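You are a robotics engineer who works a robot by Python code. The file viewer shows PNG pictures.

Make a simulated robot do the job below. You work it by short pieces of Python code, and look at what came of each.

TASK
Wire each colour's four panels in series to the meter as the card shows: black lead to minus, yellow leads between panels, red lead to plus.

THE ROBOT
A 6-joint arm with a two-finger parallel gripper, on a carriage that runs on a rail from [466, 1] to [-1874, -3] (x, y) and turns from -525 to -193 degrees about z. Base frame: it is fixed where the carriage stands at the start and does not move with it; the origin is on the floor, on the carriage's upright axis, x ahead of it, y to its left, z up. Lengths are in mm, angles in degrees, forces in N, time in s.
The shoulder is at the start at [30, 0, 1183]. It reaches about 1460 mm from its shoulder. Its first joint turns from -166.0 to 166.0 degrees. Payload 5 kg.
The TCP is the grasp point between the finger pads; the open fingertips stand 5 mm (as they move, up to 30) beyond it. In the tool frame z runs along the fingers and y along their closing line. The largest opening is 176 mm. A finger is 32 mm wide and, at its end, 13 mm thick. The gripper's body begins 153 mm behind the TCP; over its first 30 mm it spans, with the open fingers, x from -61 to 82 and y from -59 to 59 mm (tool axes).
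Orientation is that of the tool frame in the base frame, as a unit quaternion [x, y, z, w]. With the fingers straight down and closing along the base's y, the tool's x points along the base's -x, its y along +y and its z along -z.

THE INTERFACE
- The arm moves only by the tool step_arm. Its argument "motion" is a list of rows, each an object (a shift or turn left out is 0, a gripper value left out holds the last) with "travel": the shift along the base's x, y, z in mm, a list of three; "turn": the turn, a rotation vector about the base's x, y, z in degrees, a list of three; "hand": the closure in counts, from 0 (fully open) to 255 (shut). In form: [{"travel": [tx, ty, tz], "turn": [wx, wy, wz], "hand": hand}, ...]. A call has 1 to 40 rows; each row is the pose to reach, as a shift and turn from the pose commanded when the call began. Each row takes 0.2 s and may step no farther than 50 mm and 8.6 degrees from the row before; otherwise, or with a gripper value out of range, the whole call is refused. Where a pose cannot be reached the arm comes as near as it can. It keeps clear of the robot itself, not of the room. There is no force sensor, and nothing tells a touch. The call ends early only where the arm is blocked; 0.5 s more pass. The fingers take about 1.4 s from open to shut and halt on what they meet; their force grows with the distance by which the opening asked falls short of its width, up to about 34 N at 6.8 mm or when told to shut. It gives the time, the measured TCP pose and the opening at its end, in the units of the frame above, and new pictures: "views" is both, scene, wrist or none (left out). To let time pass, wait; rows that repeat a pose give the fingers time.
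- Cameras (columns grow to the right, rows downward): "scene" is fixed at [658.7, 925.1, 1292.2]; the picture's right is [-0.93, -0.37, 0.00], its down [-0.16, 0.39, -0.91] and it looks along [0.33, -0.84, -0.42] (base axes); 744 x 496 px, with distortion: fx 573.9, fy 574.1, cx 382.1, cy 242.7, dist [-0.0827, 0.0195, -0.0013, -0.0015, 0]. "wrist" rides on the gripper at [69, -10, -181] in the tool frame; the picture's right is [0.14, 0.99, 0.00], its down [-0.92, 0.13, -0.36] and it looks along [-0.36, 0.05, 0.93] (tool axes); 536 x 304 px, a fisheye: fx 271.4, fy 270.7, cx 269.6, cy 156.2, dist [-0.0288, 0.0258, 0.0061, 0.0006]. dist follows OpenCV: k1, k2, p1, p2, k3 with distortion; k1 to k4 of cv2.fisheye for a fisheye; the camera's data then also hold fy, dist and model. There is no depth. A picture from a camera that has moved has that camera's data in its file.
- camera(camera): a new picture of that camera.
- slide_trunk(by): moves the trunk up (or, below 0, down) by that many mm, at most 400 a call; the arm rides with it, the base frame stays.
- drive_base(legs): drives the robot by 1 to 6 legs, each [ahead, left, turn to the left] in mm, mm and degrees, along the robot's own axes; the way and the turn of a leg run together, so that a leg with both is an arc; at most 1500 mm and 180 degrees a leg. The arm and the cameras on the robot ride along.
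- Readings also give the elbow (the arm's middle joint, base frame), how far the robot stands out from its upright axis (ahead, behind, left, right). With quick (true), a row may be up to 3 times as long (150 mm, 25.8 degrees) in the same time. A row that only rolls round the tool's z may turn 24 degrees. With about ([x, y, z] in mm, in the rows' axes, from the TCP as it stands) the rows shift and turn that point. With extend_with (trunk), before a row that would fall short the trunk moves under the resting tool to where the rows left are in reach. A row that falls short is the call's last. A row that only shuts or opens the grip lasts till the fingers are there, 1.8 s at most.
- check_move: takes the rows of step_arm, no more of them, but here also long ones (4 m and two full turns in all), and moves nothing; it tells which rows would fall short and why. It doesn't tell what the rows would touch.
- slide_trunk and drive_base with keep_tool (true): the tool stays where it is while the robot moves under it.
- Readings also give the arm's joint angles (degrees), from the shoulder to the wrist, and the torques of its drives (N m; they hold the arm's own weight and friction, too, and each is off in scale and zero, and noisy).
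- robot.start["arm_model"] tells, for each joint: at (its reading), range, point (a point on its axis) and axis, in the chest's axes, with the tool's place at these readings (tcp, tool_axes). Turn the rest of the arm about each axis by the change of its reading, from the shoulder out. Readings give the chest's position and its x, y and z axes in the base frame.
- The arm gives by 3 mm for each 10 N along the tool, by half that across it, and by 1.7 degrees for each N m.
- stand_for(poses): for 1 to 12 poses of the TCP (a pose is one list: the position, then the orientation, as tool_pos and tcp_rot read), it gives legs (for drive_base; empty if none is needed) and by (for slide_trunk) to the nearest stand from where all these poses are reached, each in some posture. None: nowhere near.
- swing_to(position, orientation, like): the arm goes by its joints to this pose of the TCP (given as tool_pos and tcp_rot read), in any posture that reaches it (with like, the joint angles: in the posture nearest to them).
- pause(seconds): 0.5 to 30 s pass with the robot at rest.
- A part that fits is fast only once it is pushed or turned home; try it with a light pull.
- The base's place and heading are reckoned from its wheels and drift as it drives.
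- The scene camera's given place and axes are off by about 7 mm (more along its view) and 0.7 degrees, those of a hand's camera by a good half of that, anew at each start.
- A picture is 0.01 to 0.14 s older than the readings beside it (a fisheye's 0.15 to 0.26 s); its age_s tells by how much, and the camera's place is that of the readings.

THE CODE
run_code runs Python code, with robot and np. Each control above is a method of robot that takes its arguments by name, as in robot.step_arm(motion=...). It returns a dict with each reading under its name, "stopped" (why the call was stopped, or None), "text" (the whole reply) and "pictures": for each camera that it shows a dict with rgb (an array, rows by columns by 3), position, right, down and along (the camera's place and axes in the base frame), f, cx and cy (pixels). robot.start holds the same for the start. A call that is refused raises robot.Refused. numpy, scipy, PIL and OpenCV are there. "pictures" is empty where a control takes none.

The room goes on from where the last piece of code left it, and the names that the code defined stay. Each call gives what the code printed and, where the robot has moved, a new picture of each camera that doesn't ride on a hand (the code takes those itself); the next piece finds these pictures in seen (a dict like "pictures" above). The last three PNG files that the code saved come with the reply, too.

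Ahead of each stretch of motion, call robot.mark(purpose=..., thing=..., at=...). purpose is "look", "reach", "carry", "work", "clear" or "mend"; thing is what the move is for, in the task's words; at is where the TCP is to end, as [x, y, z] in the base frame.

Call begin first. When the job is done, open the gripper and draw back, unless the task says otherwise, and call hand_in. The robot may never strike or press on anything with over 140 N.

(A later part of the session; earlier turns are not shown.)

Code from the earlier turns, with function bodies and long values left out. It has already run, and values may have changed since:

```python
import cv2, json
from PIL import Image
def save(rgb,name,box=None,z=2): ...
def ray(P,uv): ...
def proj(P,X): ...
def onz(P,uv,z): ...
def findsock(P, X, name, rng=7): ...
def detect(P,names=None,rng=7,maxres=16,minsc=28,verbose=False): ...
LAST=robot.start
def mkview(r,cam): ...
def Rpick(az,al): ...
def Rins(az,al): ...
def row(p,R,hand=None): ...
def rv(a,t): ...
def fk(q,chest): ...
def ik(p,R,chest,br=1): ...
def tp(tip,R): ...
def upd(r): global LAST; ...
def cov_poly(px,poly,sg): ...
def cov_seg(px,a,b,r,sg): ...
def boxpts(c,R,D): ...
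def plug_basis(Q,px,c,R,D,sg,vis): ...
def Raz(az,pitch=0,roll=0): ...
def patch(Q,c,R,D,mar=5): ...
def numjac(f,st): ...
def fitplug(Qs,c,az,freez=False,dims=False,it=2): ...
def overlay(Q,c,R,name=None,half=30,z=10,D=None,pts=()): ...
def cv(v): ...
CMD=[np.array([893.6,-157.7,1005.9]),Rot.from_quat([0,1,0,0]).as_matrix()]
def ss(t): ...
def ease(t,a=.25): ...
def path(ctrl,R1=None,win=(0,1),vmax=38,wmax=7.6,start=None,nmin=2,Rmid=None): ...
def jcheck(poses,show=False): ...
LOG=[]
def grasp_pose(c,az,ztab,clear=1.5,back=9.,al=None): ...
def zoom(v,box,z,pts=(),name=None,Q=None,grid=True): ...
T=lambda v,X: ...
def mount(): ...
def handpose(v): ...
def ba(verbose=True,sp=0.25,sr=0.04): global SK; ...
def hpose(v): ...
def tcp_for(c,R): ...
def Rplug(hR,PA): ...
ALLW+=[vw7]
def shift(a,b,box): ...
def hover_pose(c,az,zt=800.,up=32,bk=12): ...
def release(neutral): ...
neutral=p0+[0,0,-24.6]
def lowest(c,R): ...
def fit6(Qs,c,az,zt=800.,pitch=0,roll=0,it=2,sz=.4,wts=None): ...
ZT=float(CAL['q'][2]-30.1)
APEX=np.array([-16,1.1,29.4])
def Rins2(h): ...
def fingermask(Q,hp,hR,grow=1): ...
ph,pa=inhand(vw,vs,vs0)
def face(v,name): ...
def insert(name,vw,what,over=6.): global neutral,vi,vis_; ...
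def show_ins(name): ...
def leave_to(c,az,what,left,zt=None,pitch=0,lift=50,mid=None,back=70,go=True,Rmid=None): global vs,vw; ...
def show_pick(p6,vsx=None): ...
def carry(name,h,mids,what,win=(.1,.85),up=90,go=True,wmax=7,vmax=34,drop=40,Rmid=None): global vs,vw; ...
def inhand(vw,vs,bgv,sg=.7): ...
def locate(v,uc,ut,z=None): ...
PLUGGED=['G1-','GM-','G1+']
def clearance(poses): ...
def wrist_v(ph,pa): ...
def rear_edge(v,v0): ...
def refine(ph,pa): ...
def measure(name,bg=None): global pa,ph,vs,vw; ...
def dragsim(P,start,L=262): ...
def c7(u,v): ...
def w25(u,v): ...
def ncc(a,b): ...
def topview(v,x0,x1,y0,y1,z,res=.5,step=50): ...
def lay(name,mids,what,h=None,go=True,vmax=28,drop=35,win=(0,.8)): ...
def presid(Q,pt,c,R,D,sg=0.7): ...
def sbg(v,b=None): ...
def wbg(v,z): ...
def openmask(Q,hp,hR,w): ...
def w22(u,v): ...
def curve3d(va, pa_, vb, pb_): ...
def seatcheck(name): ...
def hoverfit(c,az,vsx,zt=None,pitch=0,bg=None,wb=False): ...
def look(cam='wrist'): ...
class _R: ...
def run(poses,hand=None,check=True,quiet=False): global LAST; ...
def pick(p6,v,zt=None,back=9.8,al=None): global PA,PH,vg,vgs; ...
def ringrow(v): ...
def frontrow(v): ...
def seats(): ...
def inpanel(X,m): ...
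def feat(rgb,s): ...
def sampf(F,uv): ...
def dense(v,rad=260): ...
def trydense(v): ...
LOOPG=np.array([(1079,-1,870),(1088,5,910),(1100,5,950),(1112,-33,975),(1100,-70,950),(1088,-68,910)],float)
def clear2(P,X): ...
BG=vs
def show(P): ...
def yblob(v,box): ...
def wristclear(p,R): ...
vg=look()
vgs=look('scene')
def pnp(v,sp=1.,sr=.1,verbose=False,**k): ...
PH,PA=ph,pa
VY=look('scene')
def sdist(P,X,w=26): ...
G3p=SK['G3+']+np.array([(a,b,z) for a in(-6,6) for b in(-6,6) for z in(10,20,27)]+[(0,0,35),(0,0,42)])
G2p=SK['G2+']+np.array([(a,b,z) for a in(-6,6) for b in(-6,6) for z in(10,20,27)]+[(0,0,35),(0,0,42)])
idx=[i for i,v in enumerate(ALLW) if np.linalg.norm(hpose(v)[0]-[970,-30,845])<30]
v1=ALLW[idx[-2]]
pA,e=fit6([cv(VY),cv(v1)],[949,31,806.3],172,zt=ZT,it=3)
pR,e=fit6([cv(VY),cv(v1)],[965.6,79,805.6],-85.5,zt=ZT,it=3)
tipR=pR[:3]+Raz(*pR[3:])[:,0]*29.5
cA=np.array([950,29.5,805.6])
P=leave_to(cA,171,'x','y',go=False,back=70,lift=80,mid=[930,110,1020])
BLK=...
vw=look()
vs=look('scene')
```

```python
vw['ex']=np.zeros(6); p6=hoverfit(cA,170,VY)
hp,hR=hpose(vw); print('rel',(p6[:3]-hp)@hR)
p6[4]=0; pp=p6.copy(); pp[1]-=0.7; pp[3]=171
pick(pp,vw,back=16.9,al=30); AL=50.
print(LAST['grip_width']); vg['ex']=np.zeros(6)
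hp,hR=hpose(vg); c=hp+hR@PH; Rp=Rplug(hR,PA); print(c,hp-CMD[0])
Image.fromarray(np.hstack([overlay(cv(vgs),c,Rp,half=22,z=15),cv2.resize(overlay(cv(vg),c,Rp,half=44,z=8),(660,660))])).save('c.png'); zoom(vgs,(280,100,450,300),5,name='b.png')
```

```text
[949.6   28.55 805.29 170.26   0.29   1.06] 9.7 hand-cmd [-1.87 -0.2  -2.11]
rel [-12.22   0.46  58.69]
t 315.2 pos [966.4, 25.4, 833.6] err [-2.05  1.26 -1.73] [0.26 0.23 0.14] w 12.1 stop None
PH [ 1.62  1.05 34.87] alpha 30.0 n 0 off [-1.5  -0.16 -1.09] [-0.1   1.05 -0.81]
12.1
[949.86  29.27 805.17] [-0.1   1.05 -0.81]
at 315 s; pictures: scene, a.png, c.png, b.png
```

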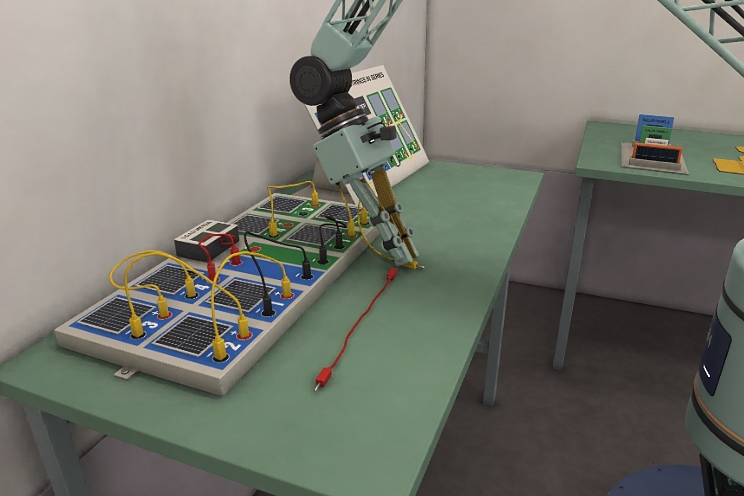

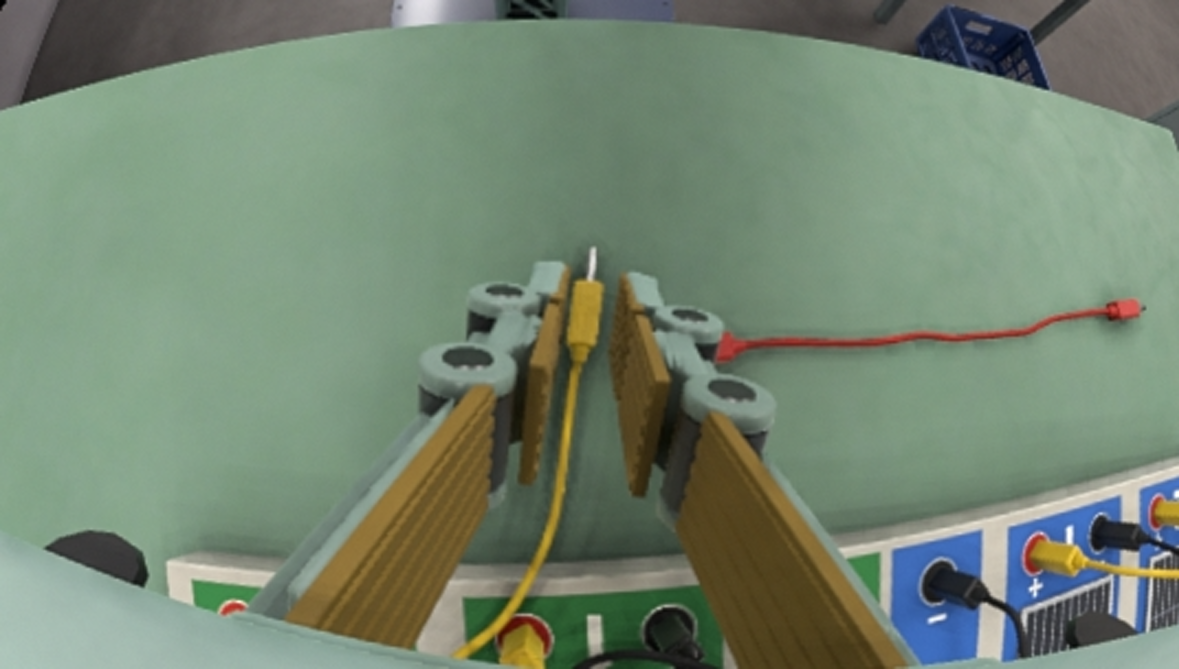

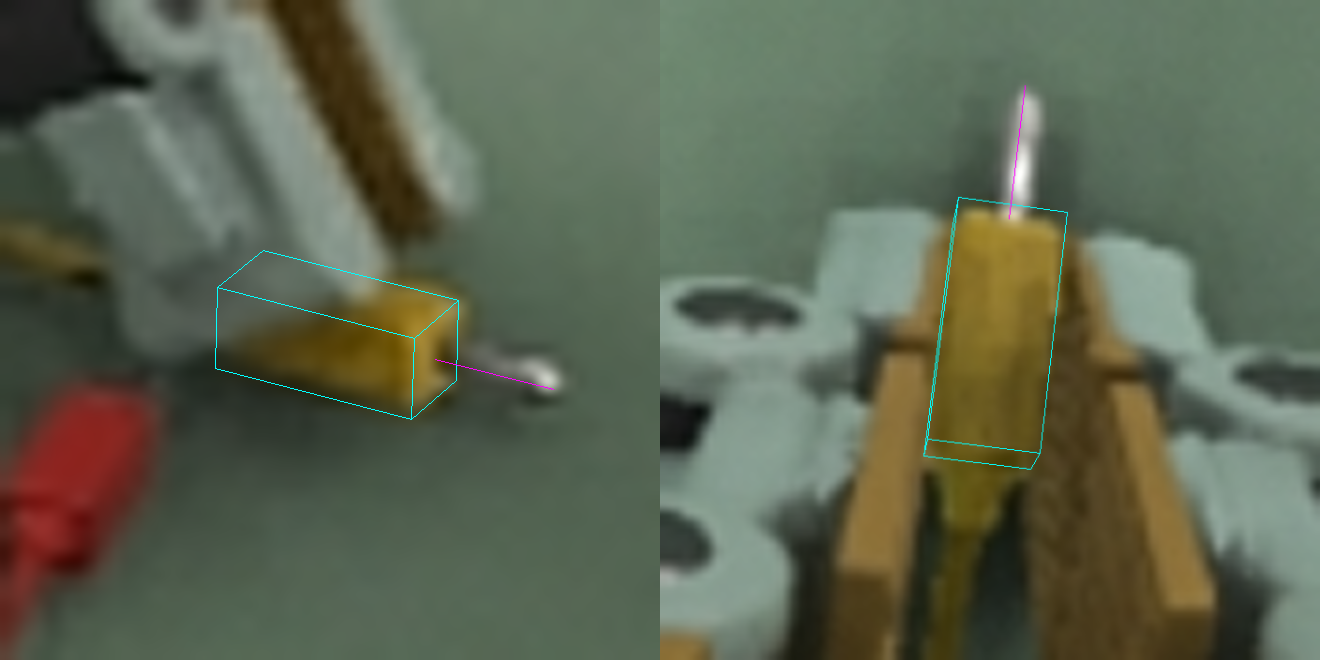

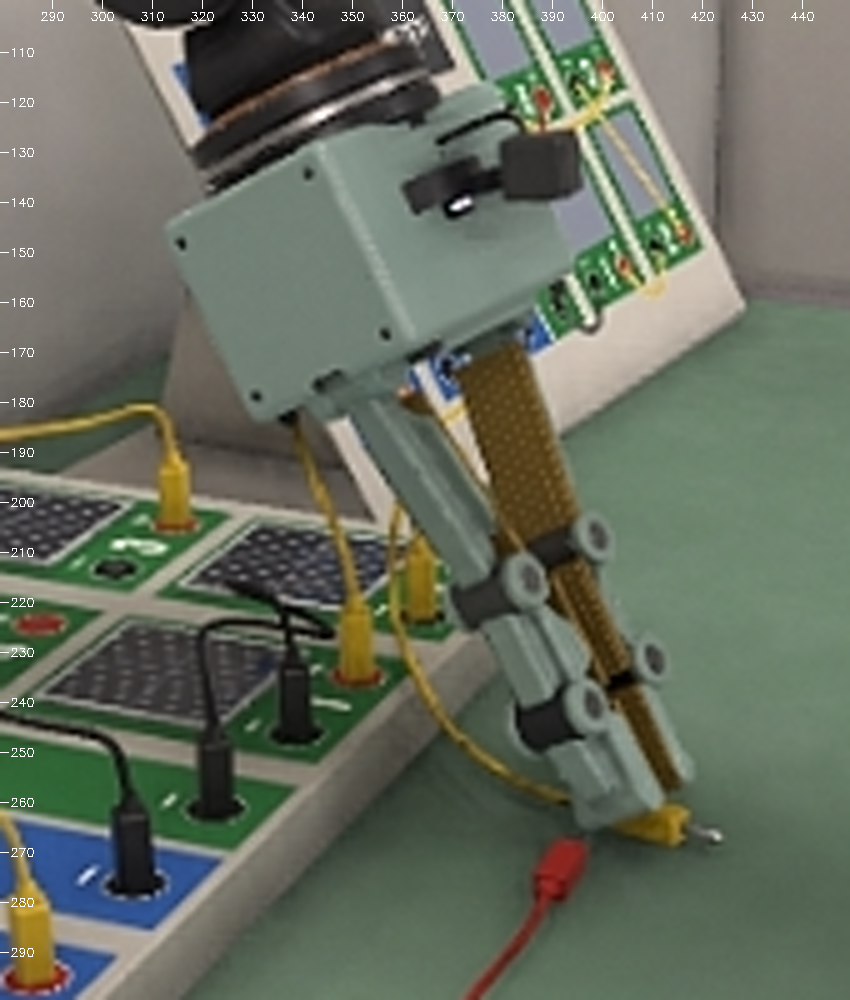

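```python
def ymask(v): 
    I=v['rgb'].astype(float); return ((I[...,0]-I[...,2]>45)&(I[...,1]-I[...,2]>30)&(I[...,0]>I[...,1]))
Qs,Qw=cv(vgs),cv(vi)
# points on the arch in the scene, and their rays drawn in the wrist picture from the last insertion
S=[(313,186),(309,181),(300,182.3),(290,184.2),(280,185.6),(272,186.2),(269,187.5),(271,200)]
im=zoom(vi,(100,130,290,260),6)
for k,uv in enumerate(S):
    d=ray(Qs,np.array([uv],float))[0]
    for z in range(860,970,10):
        X=Qs['position']+d*(z-Qs['position'][2])/d[2]; p=(proj(Qw,X)[0]-[100,130]+.5)*6-.5
        cv2.circle(im,(int(p[0]),int(p[1])),2,(0,255,255),-1)
        if z%20==0: cv2.putText(im,'%d:%d'%(k,z),(int(p[0])+3,int(p[1])),0,.35,(255,255,255),1)
Image.fromarray(im).save('a.png')
Image.fromarray(np.hstack([zoom(VY,(255,165,335,245),7),zoom(vgs,(255,165,335,245),7)])).save('b.png')
for uv in S: print(uv,[onz(Qs,np.array([uv],float),z).round().tolist() for z in(880,900,920,940)])
```

```text
(313, 186) [[1211.0, -101.0, 880.0], [1183.0, -50.0, 900.0], [1156.0, 1.0, 920.0], [1128.0, 52.0, 940.0]]
(309, 181) [[1234.0, -128.0, 880.0], [1205.0, -75.0, 900.0], [1177.0, -23.0, 920.0], [1148.0, 29.0, 940.0]]
(300, 182.3) [[1248.0, -113.0, 880.0], [1219.0, -61.0, 900.0], [1190.0, -9.0, 920.0], [1160.0, 42.0, 940.0]]
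(290, 184.2) [[1262.0, -94.0, 880.0], [1232.0, -43.0, 900.0], [1202.0, 8.0, 920.0], [1172.0, 58.0, 940.0]]
(280, 185.6) [[1277.0, -78.0, 880.0], [1247.0, -28.0, 900.0], [1216.0, 22.0, 920.0], [1185.0, 72.0, 940.0]]
(272, 186.2) [[1291.0, -68.0, 880.0], [1260.0, -19.0, 900.0], [1228.0, 31.0, 920.0], [1197.0, 80.0, 940.0]]
(269, 187.5) [[1293.0, -59.0, 880.0], [1261.0, -10.0, 900.0], [1230.0, 39.0, 920.0], [1198.0, 88.0, 940.0]]
(271, 200) [[1250.0, 5.0, 880.0], [1220.0, 51.0, 900.0], [1191.0, 96.0, 920.0], [1162.0, 142.0, 940.0]]
at 315 s; pictures: a.png, b.png
```

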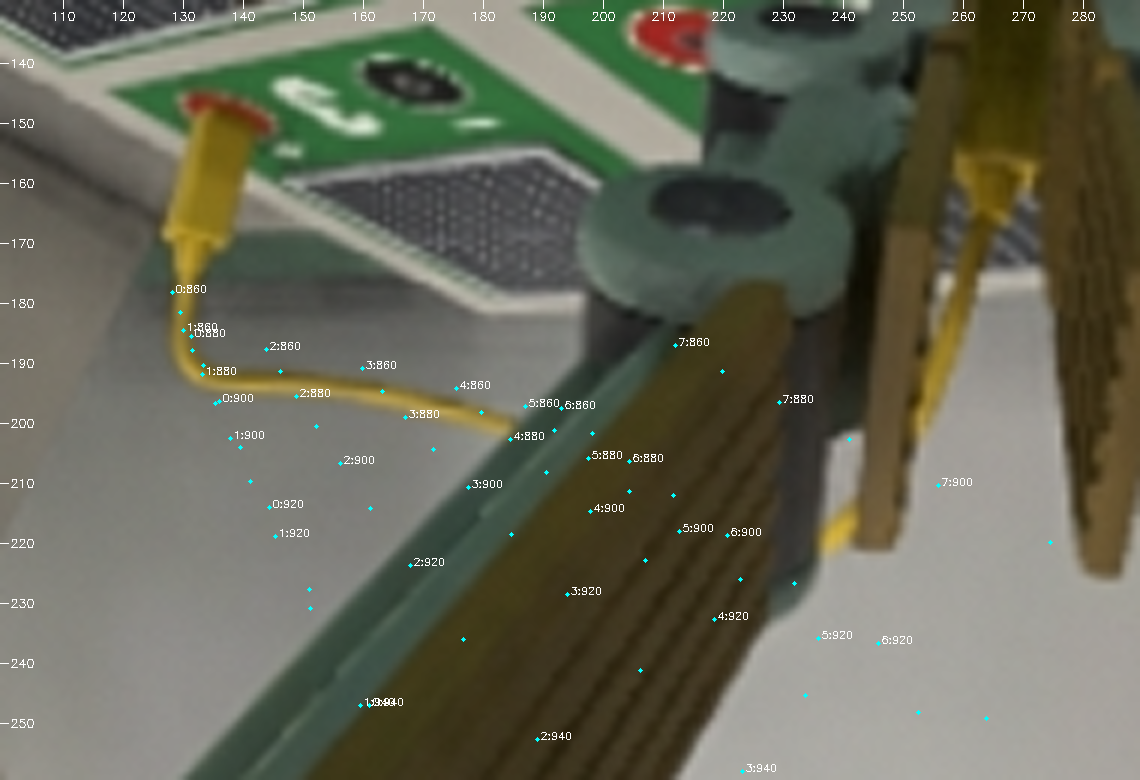

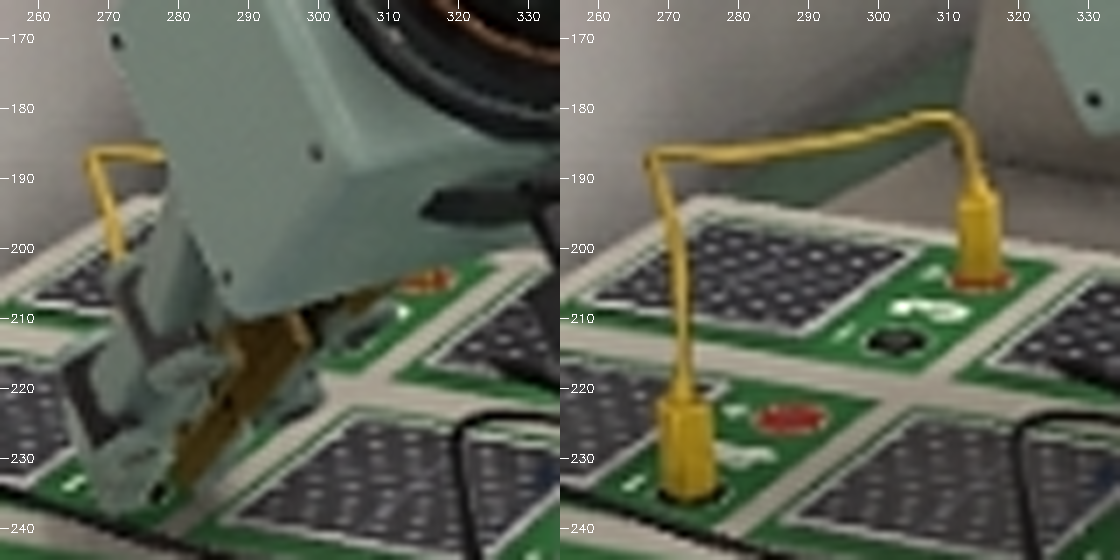

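```python
ARCH=np.array([(1222,-122,872),(1234,-128,880),(1252,-120,876),(1277,-100,871),(1287,-90,875),(1275,-40,890),(1260,-15,900),(1245,10,908),(1230,35,908),(1220,51,895),(1219,55,875)],float)
for h in (32,):
    P=carry('G3-',h,[[940,-130,1000],[1090,-230,1010],[1185,-100,950]],'x',go=False,up=110,win=(.1,.7),drop=35); print(); clearance(P)
    print('loop',sdist(P,LOOPG,12)); print('G3+',sdist(P,G3p,12)); print('arch',sdist(P,ARCH,12)); print('G2+',sdist(P,G2p,12)); print('len',[int(np.linalg.norm(q+R@(PH-PA*20)-SK['G2+']-[0,0,35])) for q,R in P])
```

```text
rows 23 min [   0.1    26.14   96.21    3.     28.02 -163.3 ] max [ 26.59  48.2  122.49 118.26  69.57   5.63] step [ 2.12  3.53  3.02 15.79  6.42 19.45]
[950.  28. 814.];[949.  22. 838.];[946.   7. 866.];[947. -14. 890.];[952. -37. 909.];[959. -54. 921.];[968. -70. 930.];[978. -85. 938.];[991. -98. 945.];[1005. -110.  950.];[1020. -119.  954.];[1036. -127.  957.];[1053. -131.  959.];[1070. -134.  960.];[1087. -134.  960.];[1104. -132.  958.];[1121. -128.  956.];[1144. -120.  950.];[1171. -106.  936.];[1193.  -91.  918.];[1210.  -75.  897.];[1218.  -66.  876.];[1219.  -65.  868.];
{'card': 53, 'G1-': 61, 'G1+': 69, 'G2-': 54, 'G2+': 62, 'G3+': 12, 'bodyz': 65}
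loop [6, 18, 36, 64, 96, 107, 104, 98, 93, 85, 76, 69, 63, 57, 53, 50, 46, 43, 35, 33, 17, 14, 14]
G3+ [176, 187, 201, 218, 242, 245, 240, 232, 223, 213, 202, 191, 179, 167, 156, 144, 129, 104, 74, 46, 28, 19, 15]
arch [131, 145, 164, 189, 221, 248, 244, 236, 225, 215, 204, 193, 181, 169, 157, 145, 131, 106, 75, 47, 30, 21, 18]
G2+ [104, 120, 127, 127, 124, 122, 114, 108, 103, 101, 100, 100, 96, 90, 85, 82, 80, 83, 81, 79, 72, 63, 56]
len [189, 180, 168, 155, 143, 134, 127, 121, 117, 114, 113, 112, 112, 113, 115, 117, 120, 124, 130, 138, 148, 152, 152]
at 315 s; pictures: none, as the robot has not moved
```

```python
mids=[[925,-120,1060],[1090,-250,1110],[1200,-105,990]]
P=carry('G3-',32,mids,'x',go=False,up=120,win=(.1,.7),drop=35); print(); clearance(P)
print('loop',sdist(P,LOOPG,12)); print('arch',sdist(P,ARCH,12)); L=[int(np.linalg.norm(q+R@(PH-PA*20)-SK['G2+']-[0,0,35])) for q,R in P]; print('len',L)
assert max(L)<215 and min(sdist(P,LOOPG,12)[2:])>10
PHg,PAg=PH.copy(),PA.copy()
carry('G3-',32,mids,'yellow lead plug to green panel 3 minus',up=120,win=(.1,.7),drop=35)
zoom(vs,(230,100,450,280),5,name='b.png')
```

```text
rows 24 min [   0.1    22.61   96.29    2.99   31.71 -163.3 ] max [ 26.96  48.2  120.69 118.26  71.13   5.63] step [ 2.25  3.85  2.69 14.71  6.04 18.25]
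[950.  28. 814.];[948.  23. 839.];[946.  12. 870.];[944.  -5. 898.];[946. -25. 924.];[952. -46. 946.];[959. -63. 962.];[969. -79. 976.];[982. -94. 988.];[ 996. -108.  998.];[1011. -119. 1006.];[1028. -128. 1011.];[1046. -135. 1015.];[1065. -138. 1016.];[1084. -140. 1015.];[1102. -138. 1011.];[1121. -135. 1006.];[1143. -127.  996.];[1168. -115.  976.];[1187. -102.  953.];[1203.  -87.  928.];[1214.  -73.  899.];[1219.  -66.  876.];[1219.  -65.  868.];
{'card': 53, 'G1-': 61, 'G1+': 69, 'G2-': 54, 'G2+': 62, 'G3+': 12, 'bodyz': 65}
loop [6, 19, 40, 70, 103, 118, 120, 116, 112, 108, 106, 104, 102, 100, 93, 83, 74, 64, 51, 42, 32, 18, 15, 14]
arch [132, 146, 167, 192, 224, 257, 263, 258, 251, 245, 237, 229, 220, 211, 200, 185, 167, 142, 110, 79, 51, 31, 21, 18]
len [189, 181, 172, 165, 159, 155, 154, 155, 157, 160, 163, 166, 168, 169, 169, 169, 167, 164, 158, 154, 152, 153, 153, 152]
rows 24 min [   0.1    22.61   96.29    2.99   31.71 -163.3 ] max [ 26.96  48.2  120.69 118.26  71.13   5.63] step [ 2.25  3.85  2.69 14.71  6.04 18.25]
t 320.4 pos [1193.2, -79.9, 885.1] err [-1.6   1.73 -1.41] [ 0.03  0.11 -0.06] w 12.1 stop None
pnp 3 [-1.52  0.54 -1.61 -0.06  0.    0.04] rms 0.07
dense [-1.17  0.23 -0.66 -0.09 -0.01 -0.01] 10664
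in-hand shift (h, axis, pitch) [ 0.32 -0.05 -0.67] rms 10.9 npx 130
rear edge 152.1 25 axis shift -0.86
tip-sock [-1.84 -0.86  8.04] [-0.01 -0.01 -1.  ] hand-cmd [-1.83 -0.98 -1.32] ph [ 0.59  1.1  34.84]
at 320 s; pictures: scene, c.png, a.png, b.png
```

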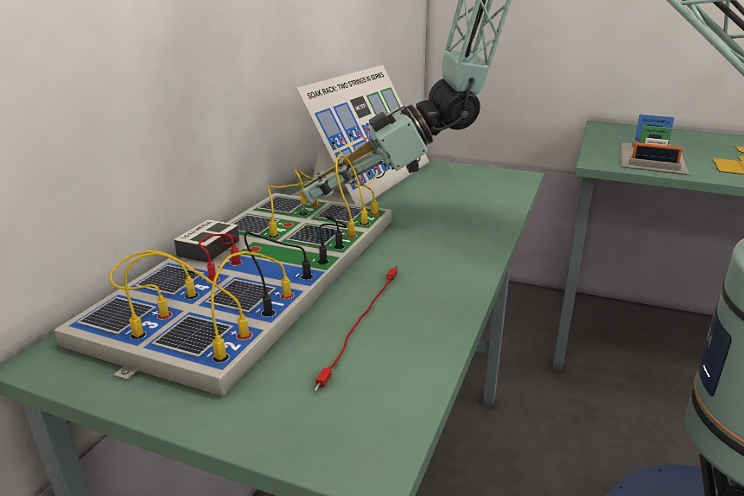

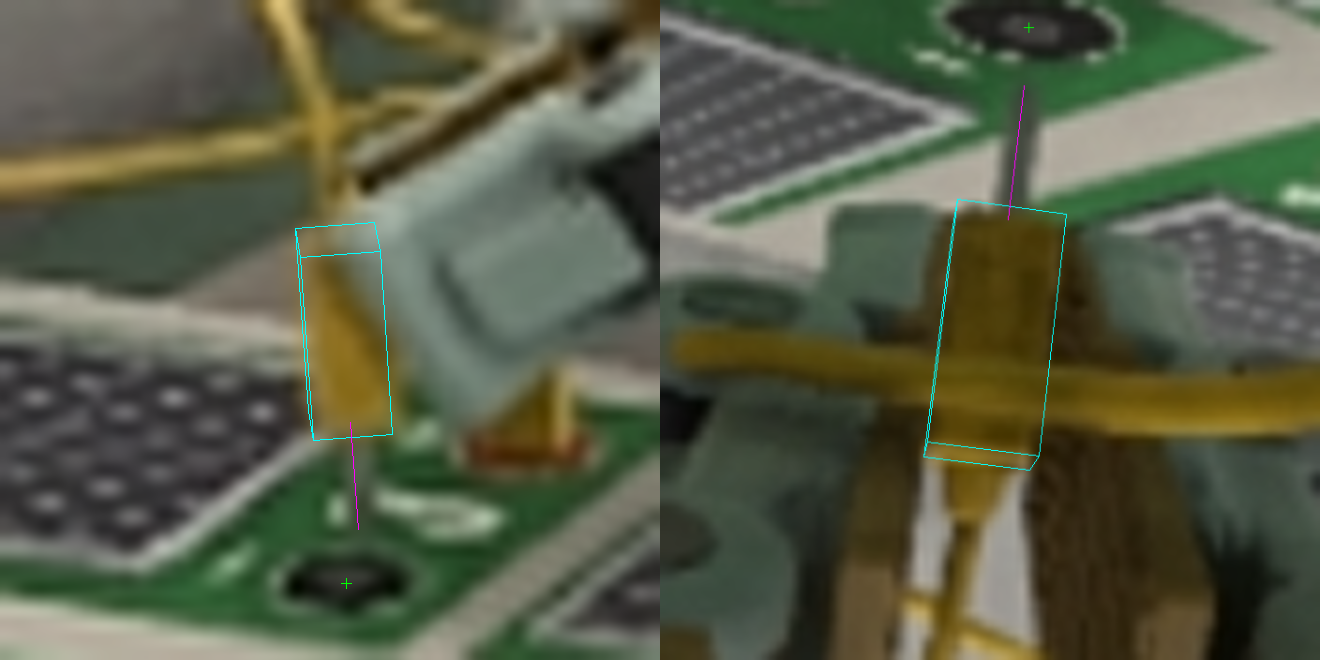

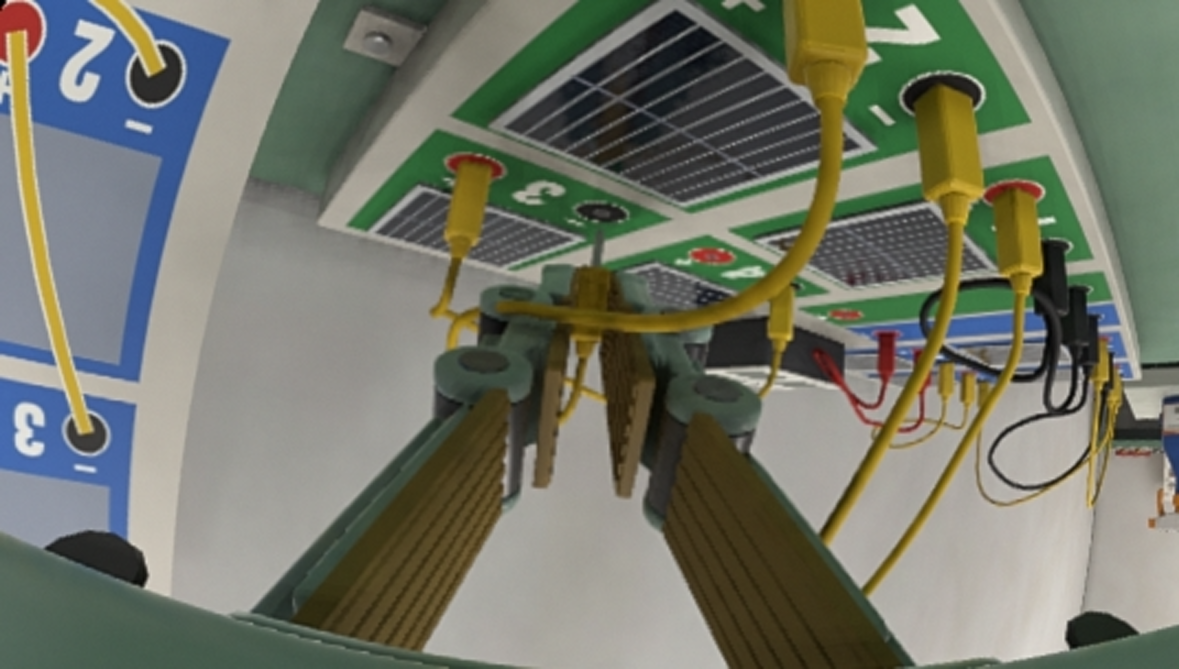

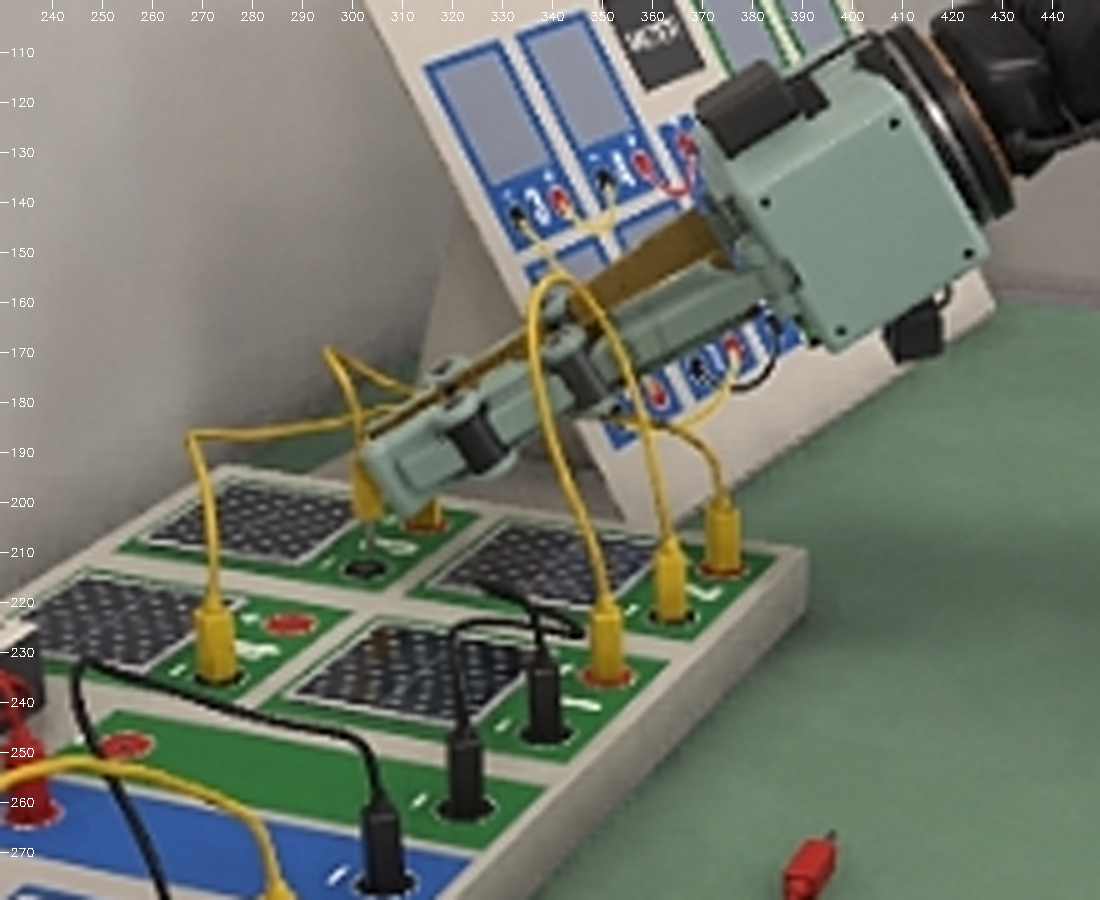

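```python
VS=[look('scene') for _ in range(4)]; va=dict(VS[0]); va['rgb']=np.mean([v['rgb'].astype(float) for v in VS],0).astype(np.uint8)
hp,hR=hpose(vw); Q=cv(va)
def pinx(ph,pa):
    for s in (17,20,23,26):
        X=hp+hR@(ph+pa*s); u=proj(Q,X)[0]; r=int(round(u[1])); c0=int(round(u[0]))
        D=np.abs(va['rgb'][r,c0-4:c0+5].astype(float)-BG['rgb'][r,c0-4:c0+5].astype(float)).sum(1); print(s,u.round(2),D.round(), (D**2@np.arange(c0-4,c0+5)/(D**2).sum()).round(2))
pinx(ph,pa)
Image.fromarray(np.hstack([overlay(Q,hp+hR@a,Rplug(hR,b),half=14,z=22,pts=[SK['G3-']]) for a,b in((ph,pa),(PHg,PAg))])).save('c.png'); print(PHg,ph)
```

```text
17 [302.98 204.25] [ 48. 104.  38.  80.  43.  44.  59.  80. 108.] 303.51
20 [303.08 205.59] [123. 182. 167.  67.  48.  48.  50.  57.  49.] 300.93
23 [303.17 206.92] [181. 188. 109.  29.  53.  34.  29.  85.  51.] 300.62
26 [303.27 208.25] [149. 156.  63.   6. 454. 497. 173. 162. 181.] 303.59
[ 1.62  1.05 34.87] [ 0.59  1.1  34.84]
at 320 s; pictures: c.png
```

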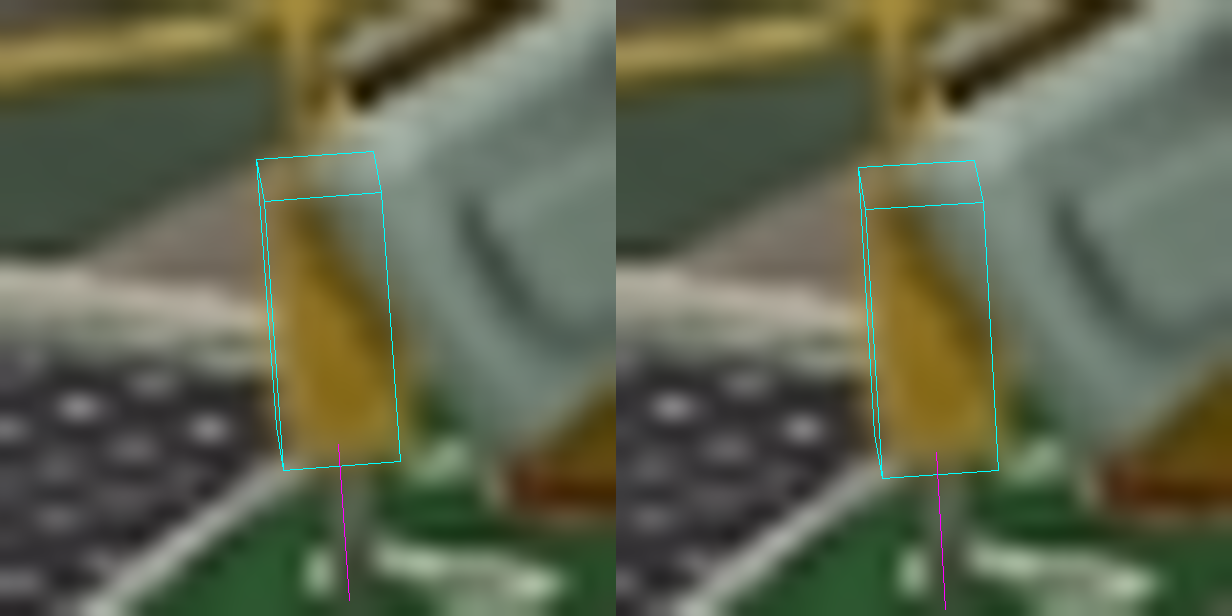

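```python
PA=PAg.copy(); PH=ph-np.array([-PA[2],0,PA[0]])*0.45; PH[1]=1.35
insert('G3-',vw,'yellow lead plug into green panel 3 minus'); PLUGGED.append('G3-'); show_ins('G3-'); seatcheck('G3-')
VY=look('scene'); save(vi['rgb'],'a.png',None,2.2)
```

```text
corr [2.05 0.71] entered: give [ 0.86  0.05 -0.01]
pressed: give [ 0.05 -0.29  7.19] dT2 12.5
pulled: give [ 1.1   1.46 -0.51] rise 0.3 px [-0.28 -0.18] face [-0.16  1.06 -0.25] dT2 -5.3 t 323.3
gap under the plug -0.5 mm
at 323 s; pictures: scene, b.png, a.png
```

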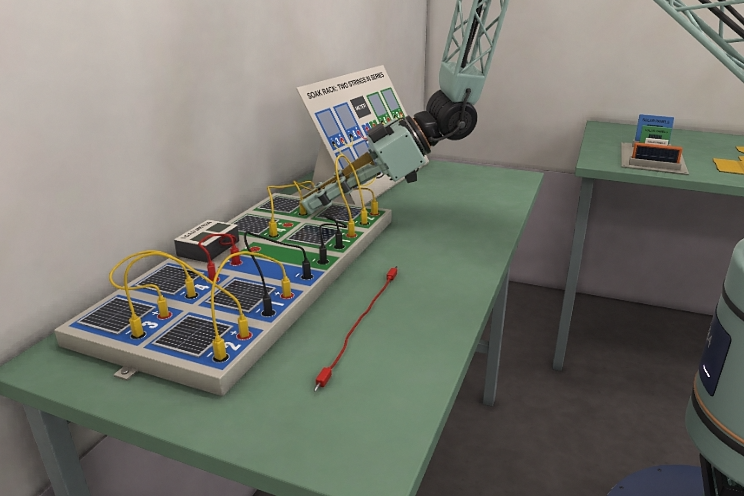

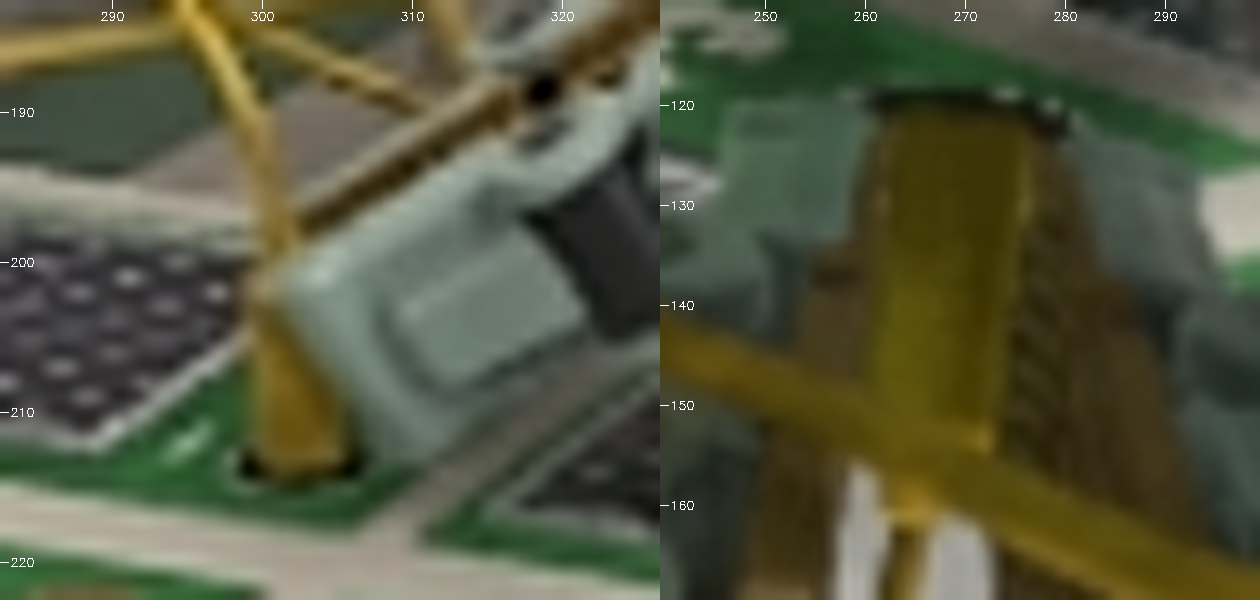

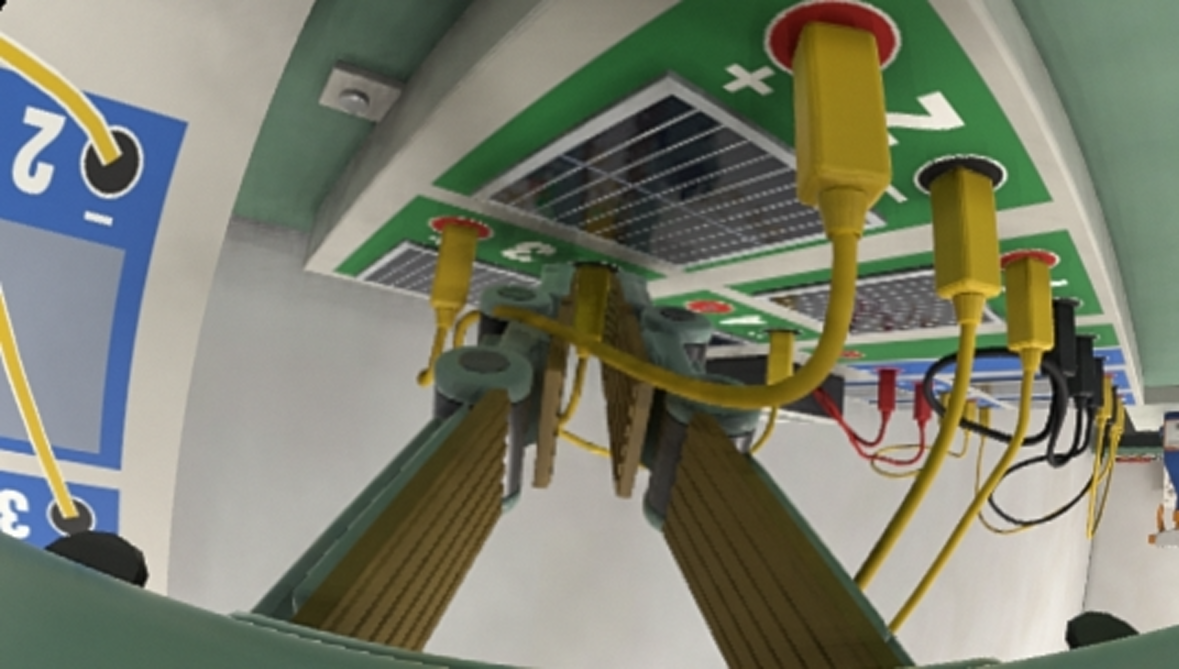

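```python
def plugpts(n): return SK[n]+np.array([(a,b,z) for a in(-6,6) for b in(-6,6) for z in(10,20,27)]+[(0,0,35),(0,0,45),(0,0,60)])
def densify(X,k=6): return np.vstack([np.linspace(a,b,k) for a,b in zip(X[:-1],X[1:])])
LG=densify(LOOPG)
for name,obs in (('G4+',(LG,plugpts('G4-'),plugpts('G3-'),BLK)),('GM+',(LG,plugpts('BM+'),plugpts('G4-'),BLK))):
  for al in (44,50,56,60):
    r=[]
    for h in (-20,-25,-30,-35):
        R=Rins(h,al); pa_=np.array([np.cos(np.radians(al)),0,np.sin(np.radians(al))]); ph_=APEX+pa_*(32*np.cos(np.radians(al))-10.8)+np.array([pa_[2],0,-pa_[0]])*4.8
        g=SK[name]+[0,0,13.5]-R@ph_; r.append(tuple(sdist([(g,R)],X,w=24)[0] for X in obs)+(int(ik(g,R,np.array(LAST['chest position']))[4]),))
    print(name,'al',al,r)
pR,e=fit6([cv(VY)],[966,78,805.6],-86,zt=ZT); print(pR,e)
```

```text
G4+ al 44 [(-12, 12, 31, 31, 30), (-9, 9, 32, 31, 31), (-2, 5, 33, 30, 32), (7, 3, 34, 28, 34)]
G4+ al 50 [(-10, 12, 31, 38, 21), (-6, 9, 32, 38, 23), (-2, 6, 33, 37, 25), (7, 4, 34, 35, 27)]
G4+ al 56 [(-3, 12, 31, 46, 14), (0, 9, 32, 46, 17), (4, 7, 33, 45, 20), (7, 5, 34, 43, 23)]
G4+ al 60 [(0, 12, 31, 52, 12), (3, 9, 32, 52, 15), (7, 7, 33, 50, 18), (11, 5, 34, 49, 21)]
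GM+ al 44 [(97, 14, 34, 24, 31), (107, 10, 35, 26, 33), (116, 6, 36, 29, 34), (124, 2, 37, 25, 37)]
GM+ al 50 [(96, 14, 34, 35, 24), (104, 10, 35, 35, 26), (113, 7, 36, 38, 29), (121, 3, 37, 38, 31)]
GM+ al 56 [(96, 14, 34, 43, 18), (103, 11, 35, 44, 21), (110, 7, 36, 44, 25), (117, 4, 37, 47, 28)]
GM+ al 60 [(95, 14, 34, 47, 17), (102, 11, 35, 49, 20), (108, 7, 36, 49, 23), (115, 4, 37, 50, 27)]
[965.46  79.6  805.97 -85.89  -1.19   1.28] 8.01721040636541
at 323 s; pictures: none, as the robot has not moved
```

```python
AL=50.; OPEN=220
cR=np.array([965.7,79,805.6])
P=leave_to(cR,-86,'x','y',go=False,back=95,lift=75,mid=[940,-130,1010]); print(); clearance(P); print(sdist(P,LG)); print(sdist(P,G3p,24)[:5]); print(sdist(P,BLK))
```

```text
rows 23 min [ -29.86   24.97  109.69  -50.9    15.57 -165.7 ] max [ 24.01  49.   122.53 120.4   63.84 -23.56] step [ 4.07  4.3   2.5  26.03  6.53 24.31]
[1218.02  -66.39  866.87];[1198.98  -77.71  884.29];[1173.59  -89.06  909.45];[1149.18  -93.08  927.51];[1133.69  -92.57  934.76];[1120.53  -90.85  938.92];[1107.    -88.02  942.14];[1093.12  -83.98  944.46];[1079.05  -78.65  945.83];[1064.98  -71.96  946.22];[1051.12  -63.88  945.61];[1037.67  -54.4   943.98];[1024.85  -43.58  941.34];[1012.87  -31.49  937.68];[1001.9   -18.3   933.03];[992.11  -4.21 927.39];[983.64  10.49 920.81];[976.56  25.43 913.33];[970.77  41.02 904.52];[965.7   62.38 890.31];[963.47  88.06 865.65];[964.11  99.13 840.14];[964.32  98.75 830.77];
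{'card': 46, 'G2-': 39, 'G2+': 42, 'G3+': 8, 'G3-': 2, 'bodyz': 47}
[18, 17, 16, 6, 9, 5, 6, 14, 20, 22, 27, 37, 50, 64, 68, 72, 78, 86, 93, 101, 113, 118, 119]
[8, 14, 45, 76, 94]
[108, 109, 118, 122, 122, 122, 123, 125, 127, 130, 131, 130, 128, 122, 112, 103, 95, 89, 85, 86, 76, 74, 74]
at 323 s; pictures: none, as the robot has not moved
```

```python
kw=dict(back=105,lift=85,mid=[900,-230,1030],Rmid=Rins(65,75))
P=leave_to(cR,-86,'x','y',go=False,**kw); print(); clearance(P); print(sdist(P,LG)); print(sdist(P,G3p,24)[:5])
```

```text
rows 24 min [ -29.84   25.07  109.69  -50.9    29.8  -165.7 ] max [ 25.93  49.   122.03 120.4   63.55 -23.56] step [ 4.48  4.05  2.32 12.99  5.18 11.08]
[1218.04  -66.38  866.79];[1199.12  -78.04  883.83];[1174.6   -91.87  908.37];[1147.87 -102.37  930.78];[1126.82 -106.58  942.64];[1110.64 -107.95  948.78];[1094.58 -108.07  953.36];[1078.4  -106.84  956.63];[1062.39 -104.05  958.57];[1046.82  -99.57  959.17];[1031.98  -93.29  958.45];[1018.11  -85.19  956.46];[1005.45  -75.31  953.27];[994.16 -63.73 948.95];[984.38 -50.64 943.62];[976.2  -36.28 937.37];[969.66 -20.94 930.33];[964.73  -4.99 922.6 ];[961.34  11.23 914.28];[959.26  30.68 903.7 ];[959.11  57.63 887.  ];[961.48  85.07 863.99];[963.94  98.69 840.06];[964.32  98.75 830.77];
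{'card': 46, 'G2-': 39, 'G2+': 42, 'G3+': 8, 'G3-': 2, 'bodyz': 47}
[18, 18, 20, 14, 21, 20, 31, 43, 51, 55, 59, 64, 70, 77, 83, 92, 91, 91, 94, 99, 104, 112, 118, 119]
[8, 14, 44, 79, 104]
at 323 s; pictures: none, as the robot has not moved
```

```python
leave_to(cR,-86,'red lead plug for green panel 4 plus','yellow lead plug in green panel 3 minus',**kw)
vw=look(); pnp(vw,verbose=True); ALLW[-1]=vw
p6=hoverfit(cR,-86,VY); save(vw['rgb'],'a.png',None,2.2); zoom(vs,(230,120,450,300),5,name='c.png')
```

```text
rows 24 min [ -29.84   25.07  109.69  -50.9    29.8  -165.7 ] max [ 25.93  49.   122.03 120.4   63.55 -23.56] step [ 4.48  4.05  2.32 12.99  5.18 11.08]
t 329.5 pos [963.1, 112.7, 860.2] err [-1.46  1.66 -1.73] [-0.52  0.02 -0.26] w 23.6 stop None
pnp 3 [ 0.68  0.32 -1.15  0.    0.02  0.01] rms 0.04
dense [ 0.22  0.04 -0.83 -0.07  0.05  0.04] 11256
pnp 3 [ 0.68  0.32 -1.17 -0.    0.03  0.01] rms 0.04
dense [ 0.21  0.04 -0.85 -0.08  0.06  0.05] 11257
[966.2   78.26 805.14 -86.48  -0.05  -0.68] 7.6 hand-cmd [-0.73  2.01 -0.5 ]
at 329 s; pictures: scene, b.png, a.png, c.png
```

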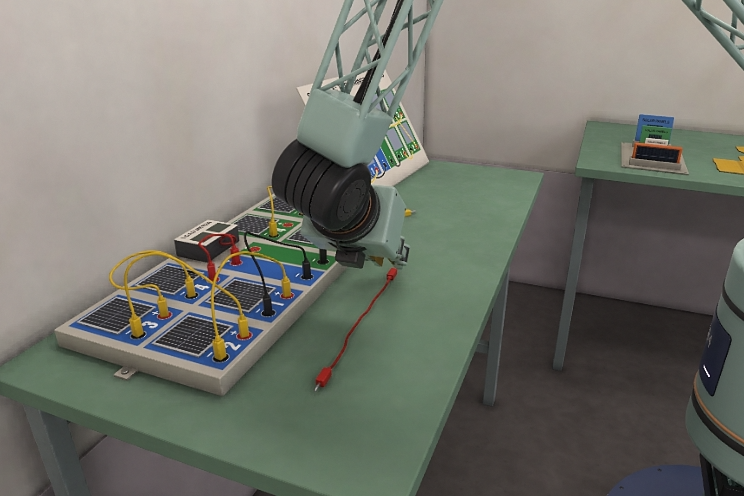

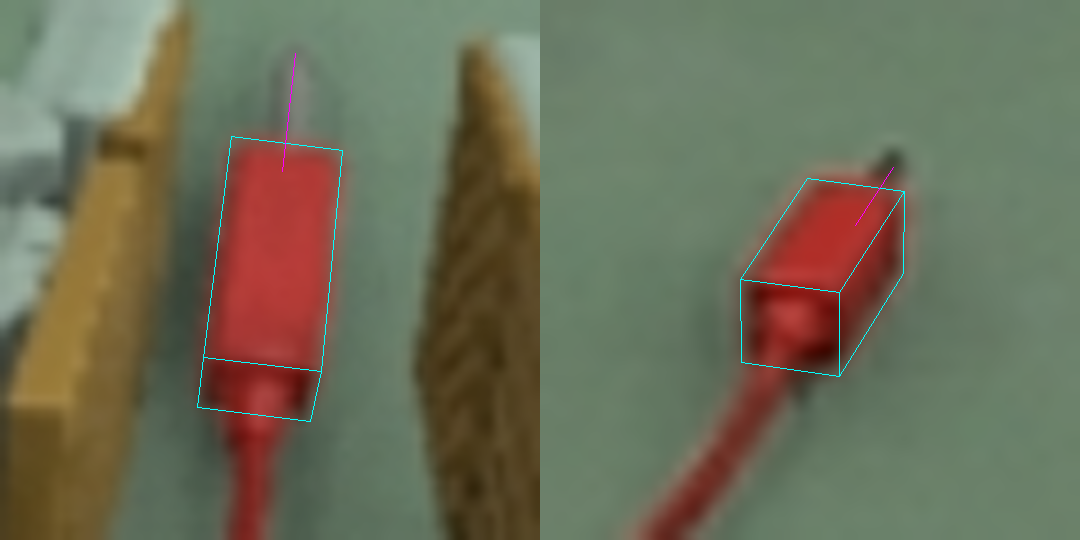

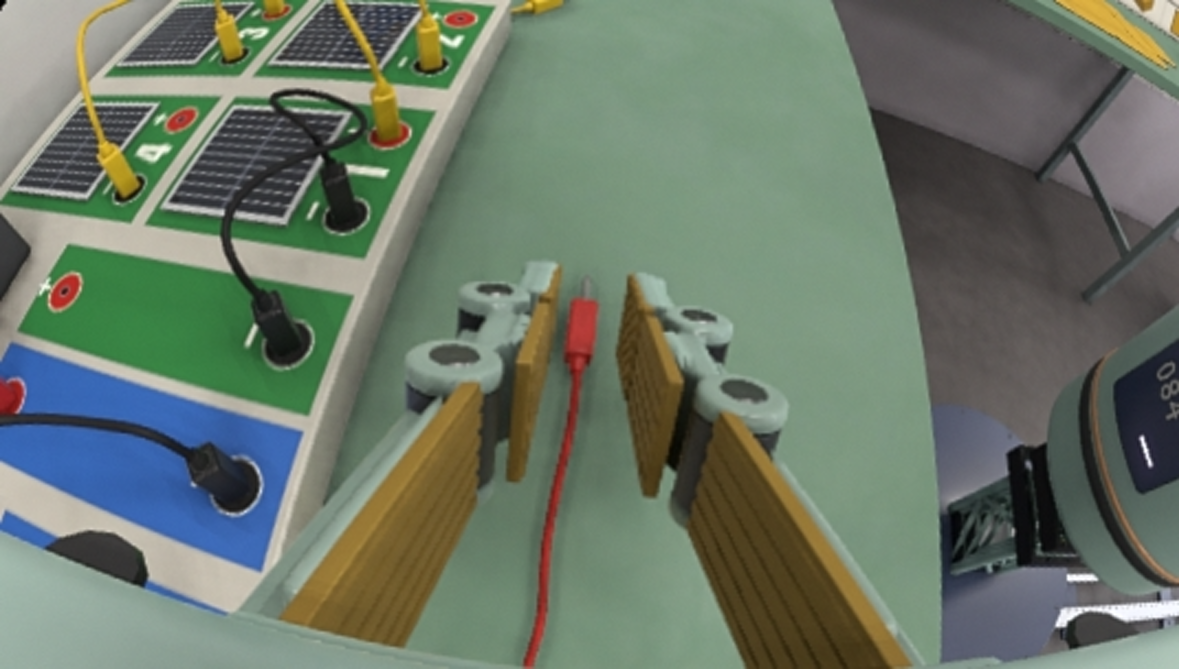

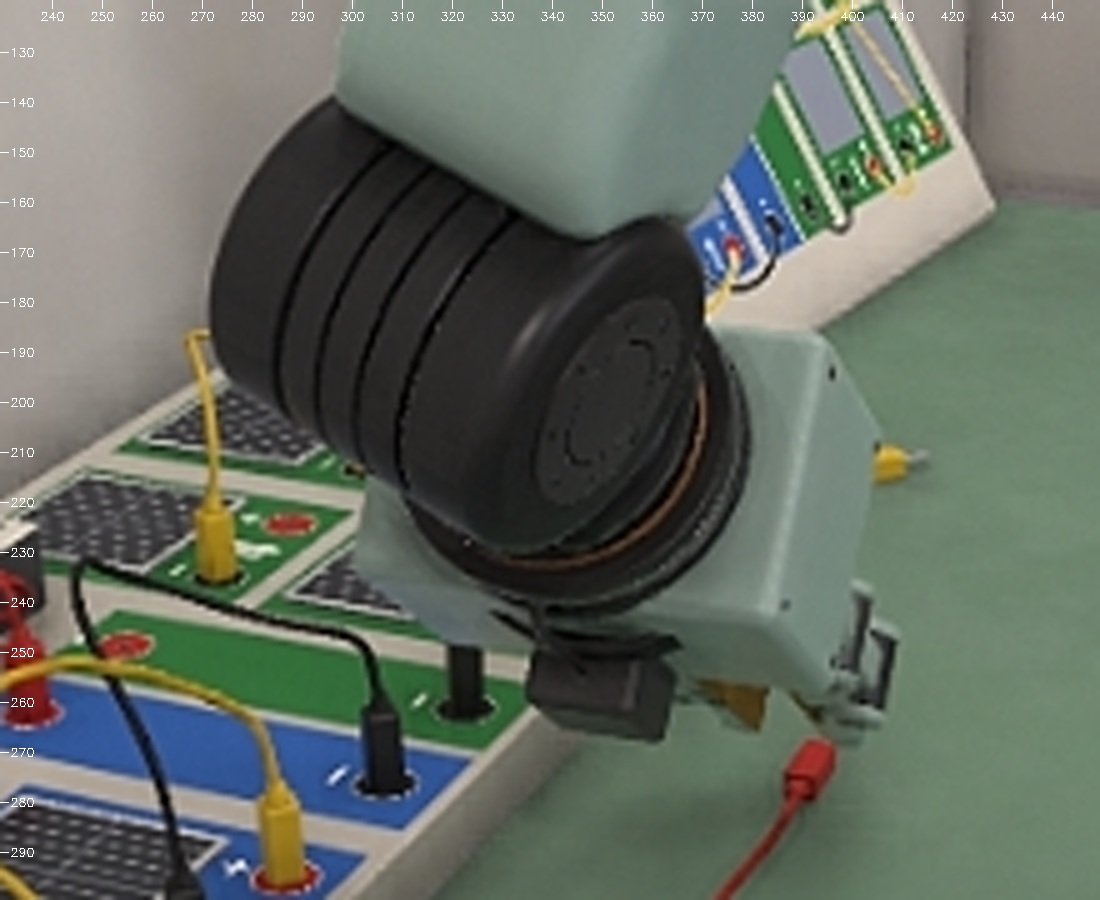

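```python
PLUGGED.remove('G2+')
vs=look('scene'); vw=look(); pnp(vw)
Image.fromarray(zoom(vw,(70,0,270,80),6)).save('a.png'); zoom(vs,(385,190,435,235),14,name='b.png')
print(onz(cv(vs),np.array([[407.,212],[414.5,211.3]]),805.6)); print(onz(cv(vw),np.array([[246.,1.5]]),805.6))
print(LOG[-2][2]['joint torques'],LOG[-1][2]['joint torques'])
```

```text
[[1035.69 -211.27  805.6 ]
 [1021.38 -221.54  805.6 ]]
[1040.52 -197.3   805.6 ]
[-0.98, -80.54, -3.07, -9.16, 0.7, 2.95, 0.19] [-1.51, -80.2, -1.77, -8.93, -0.71, 2.59, 0.11]
at 329 s; pictures: a.png, b.png
```

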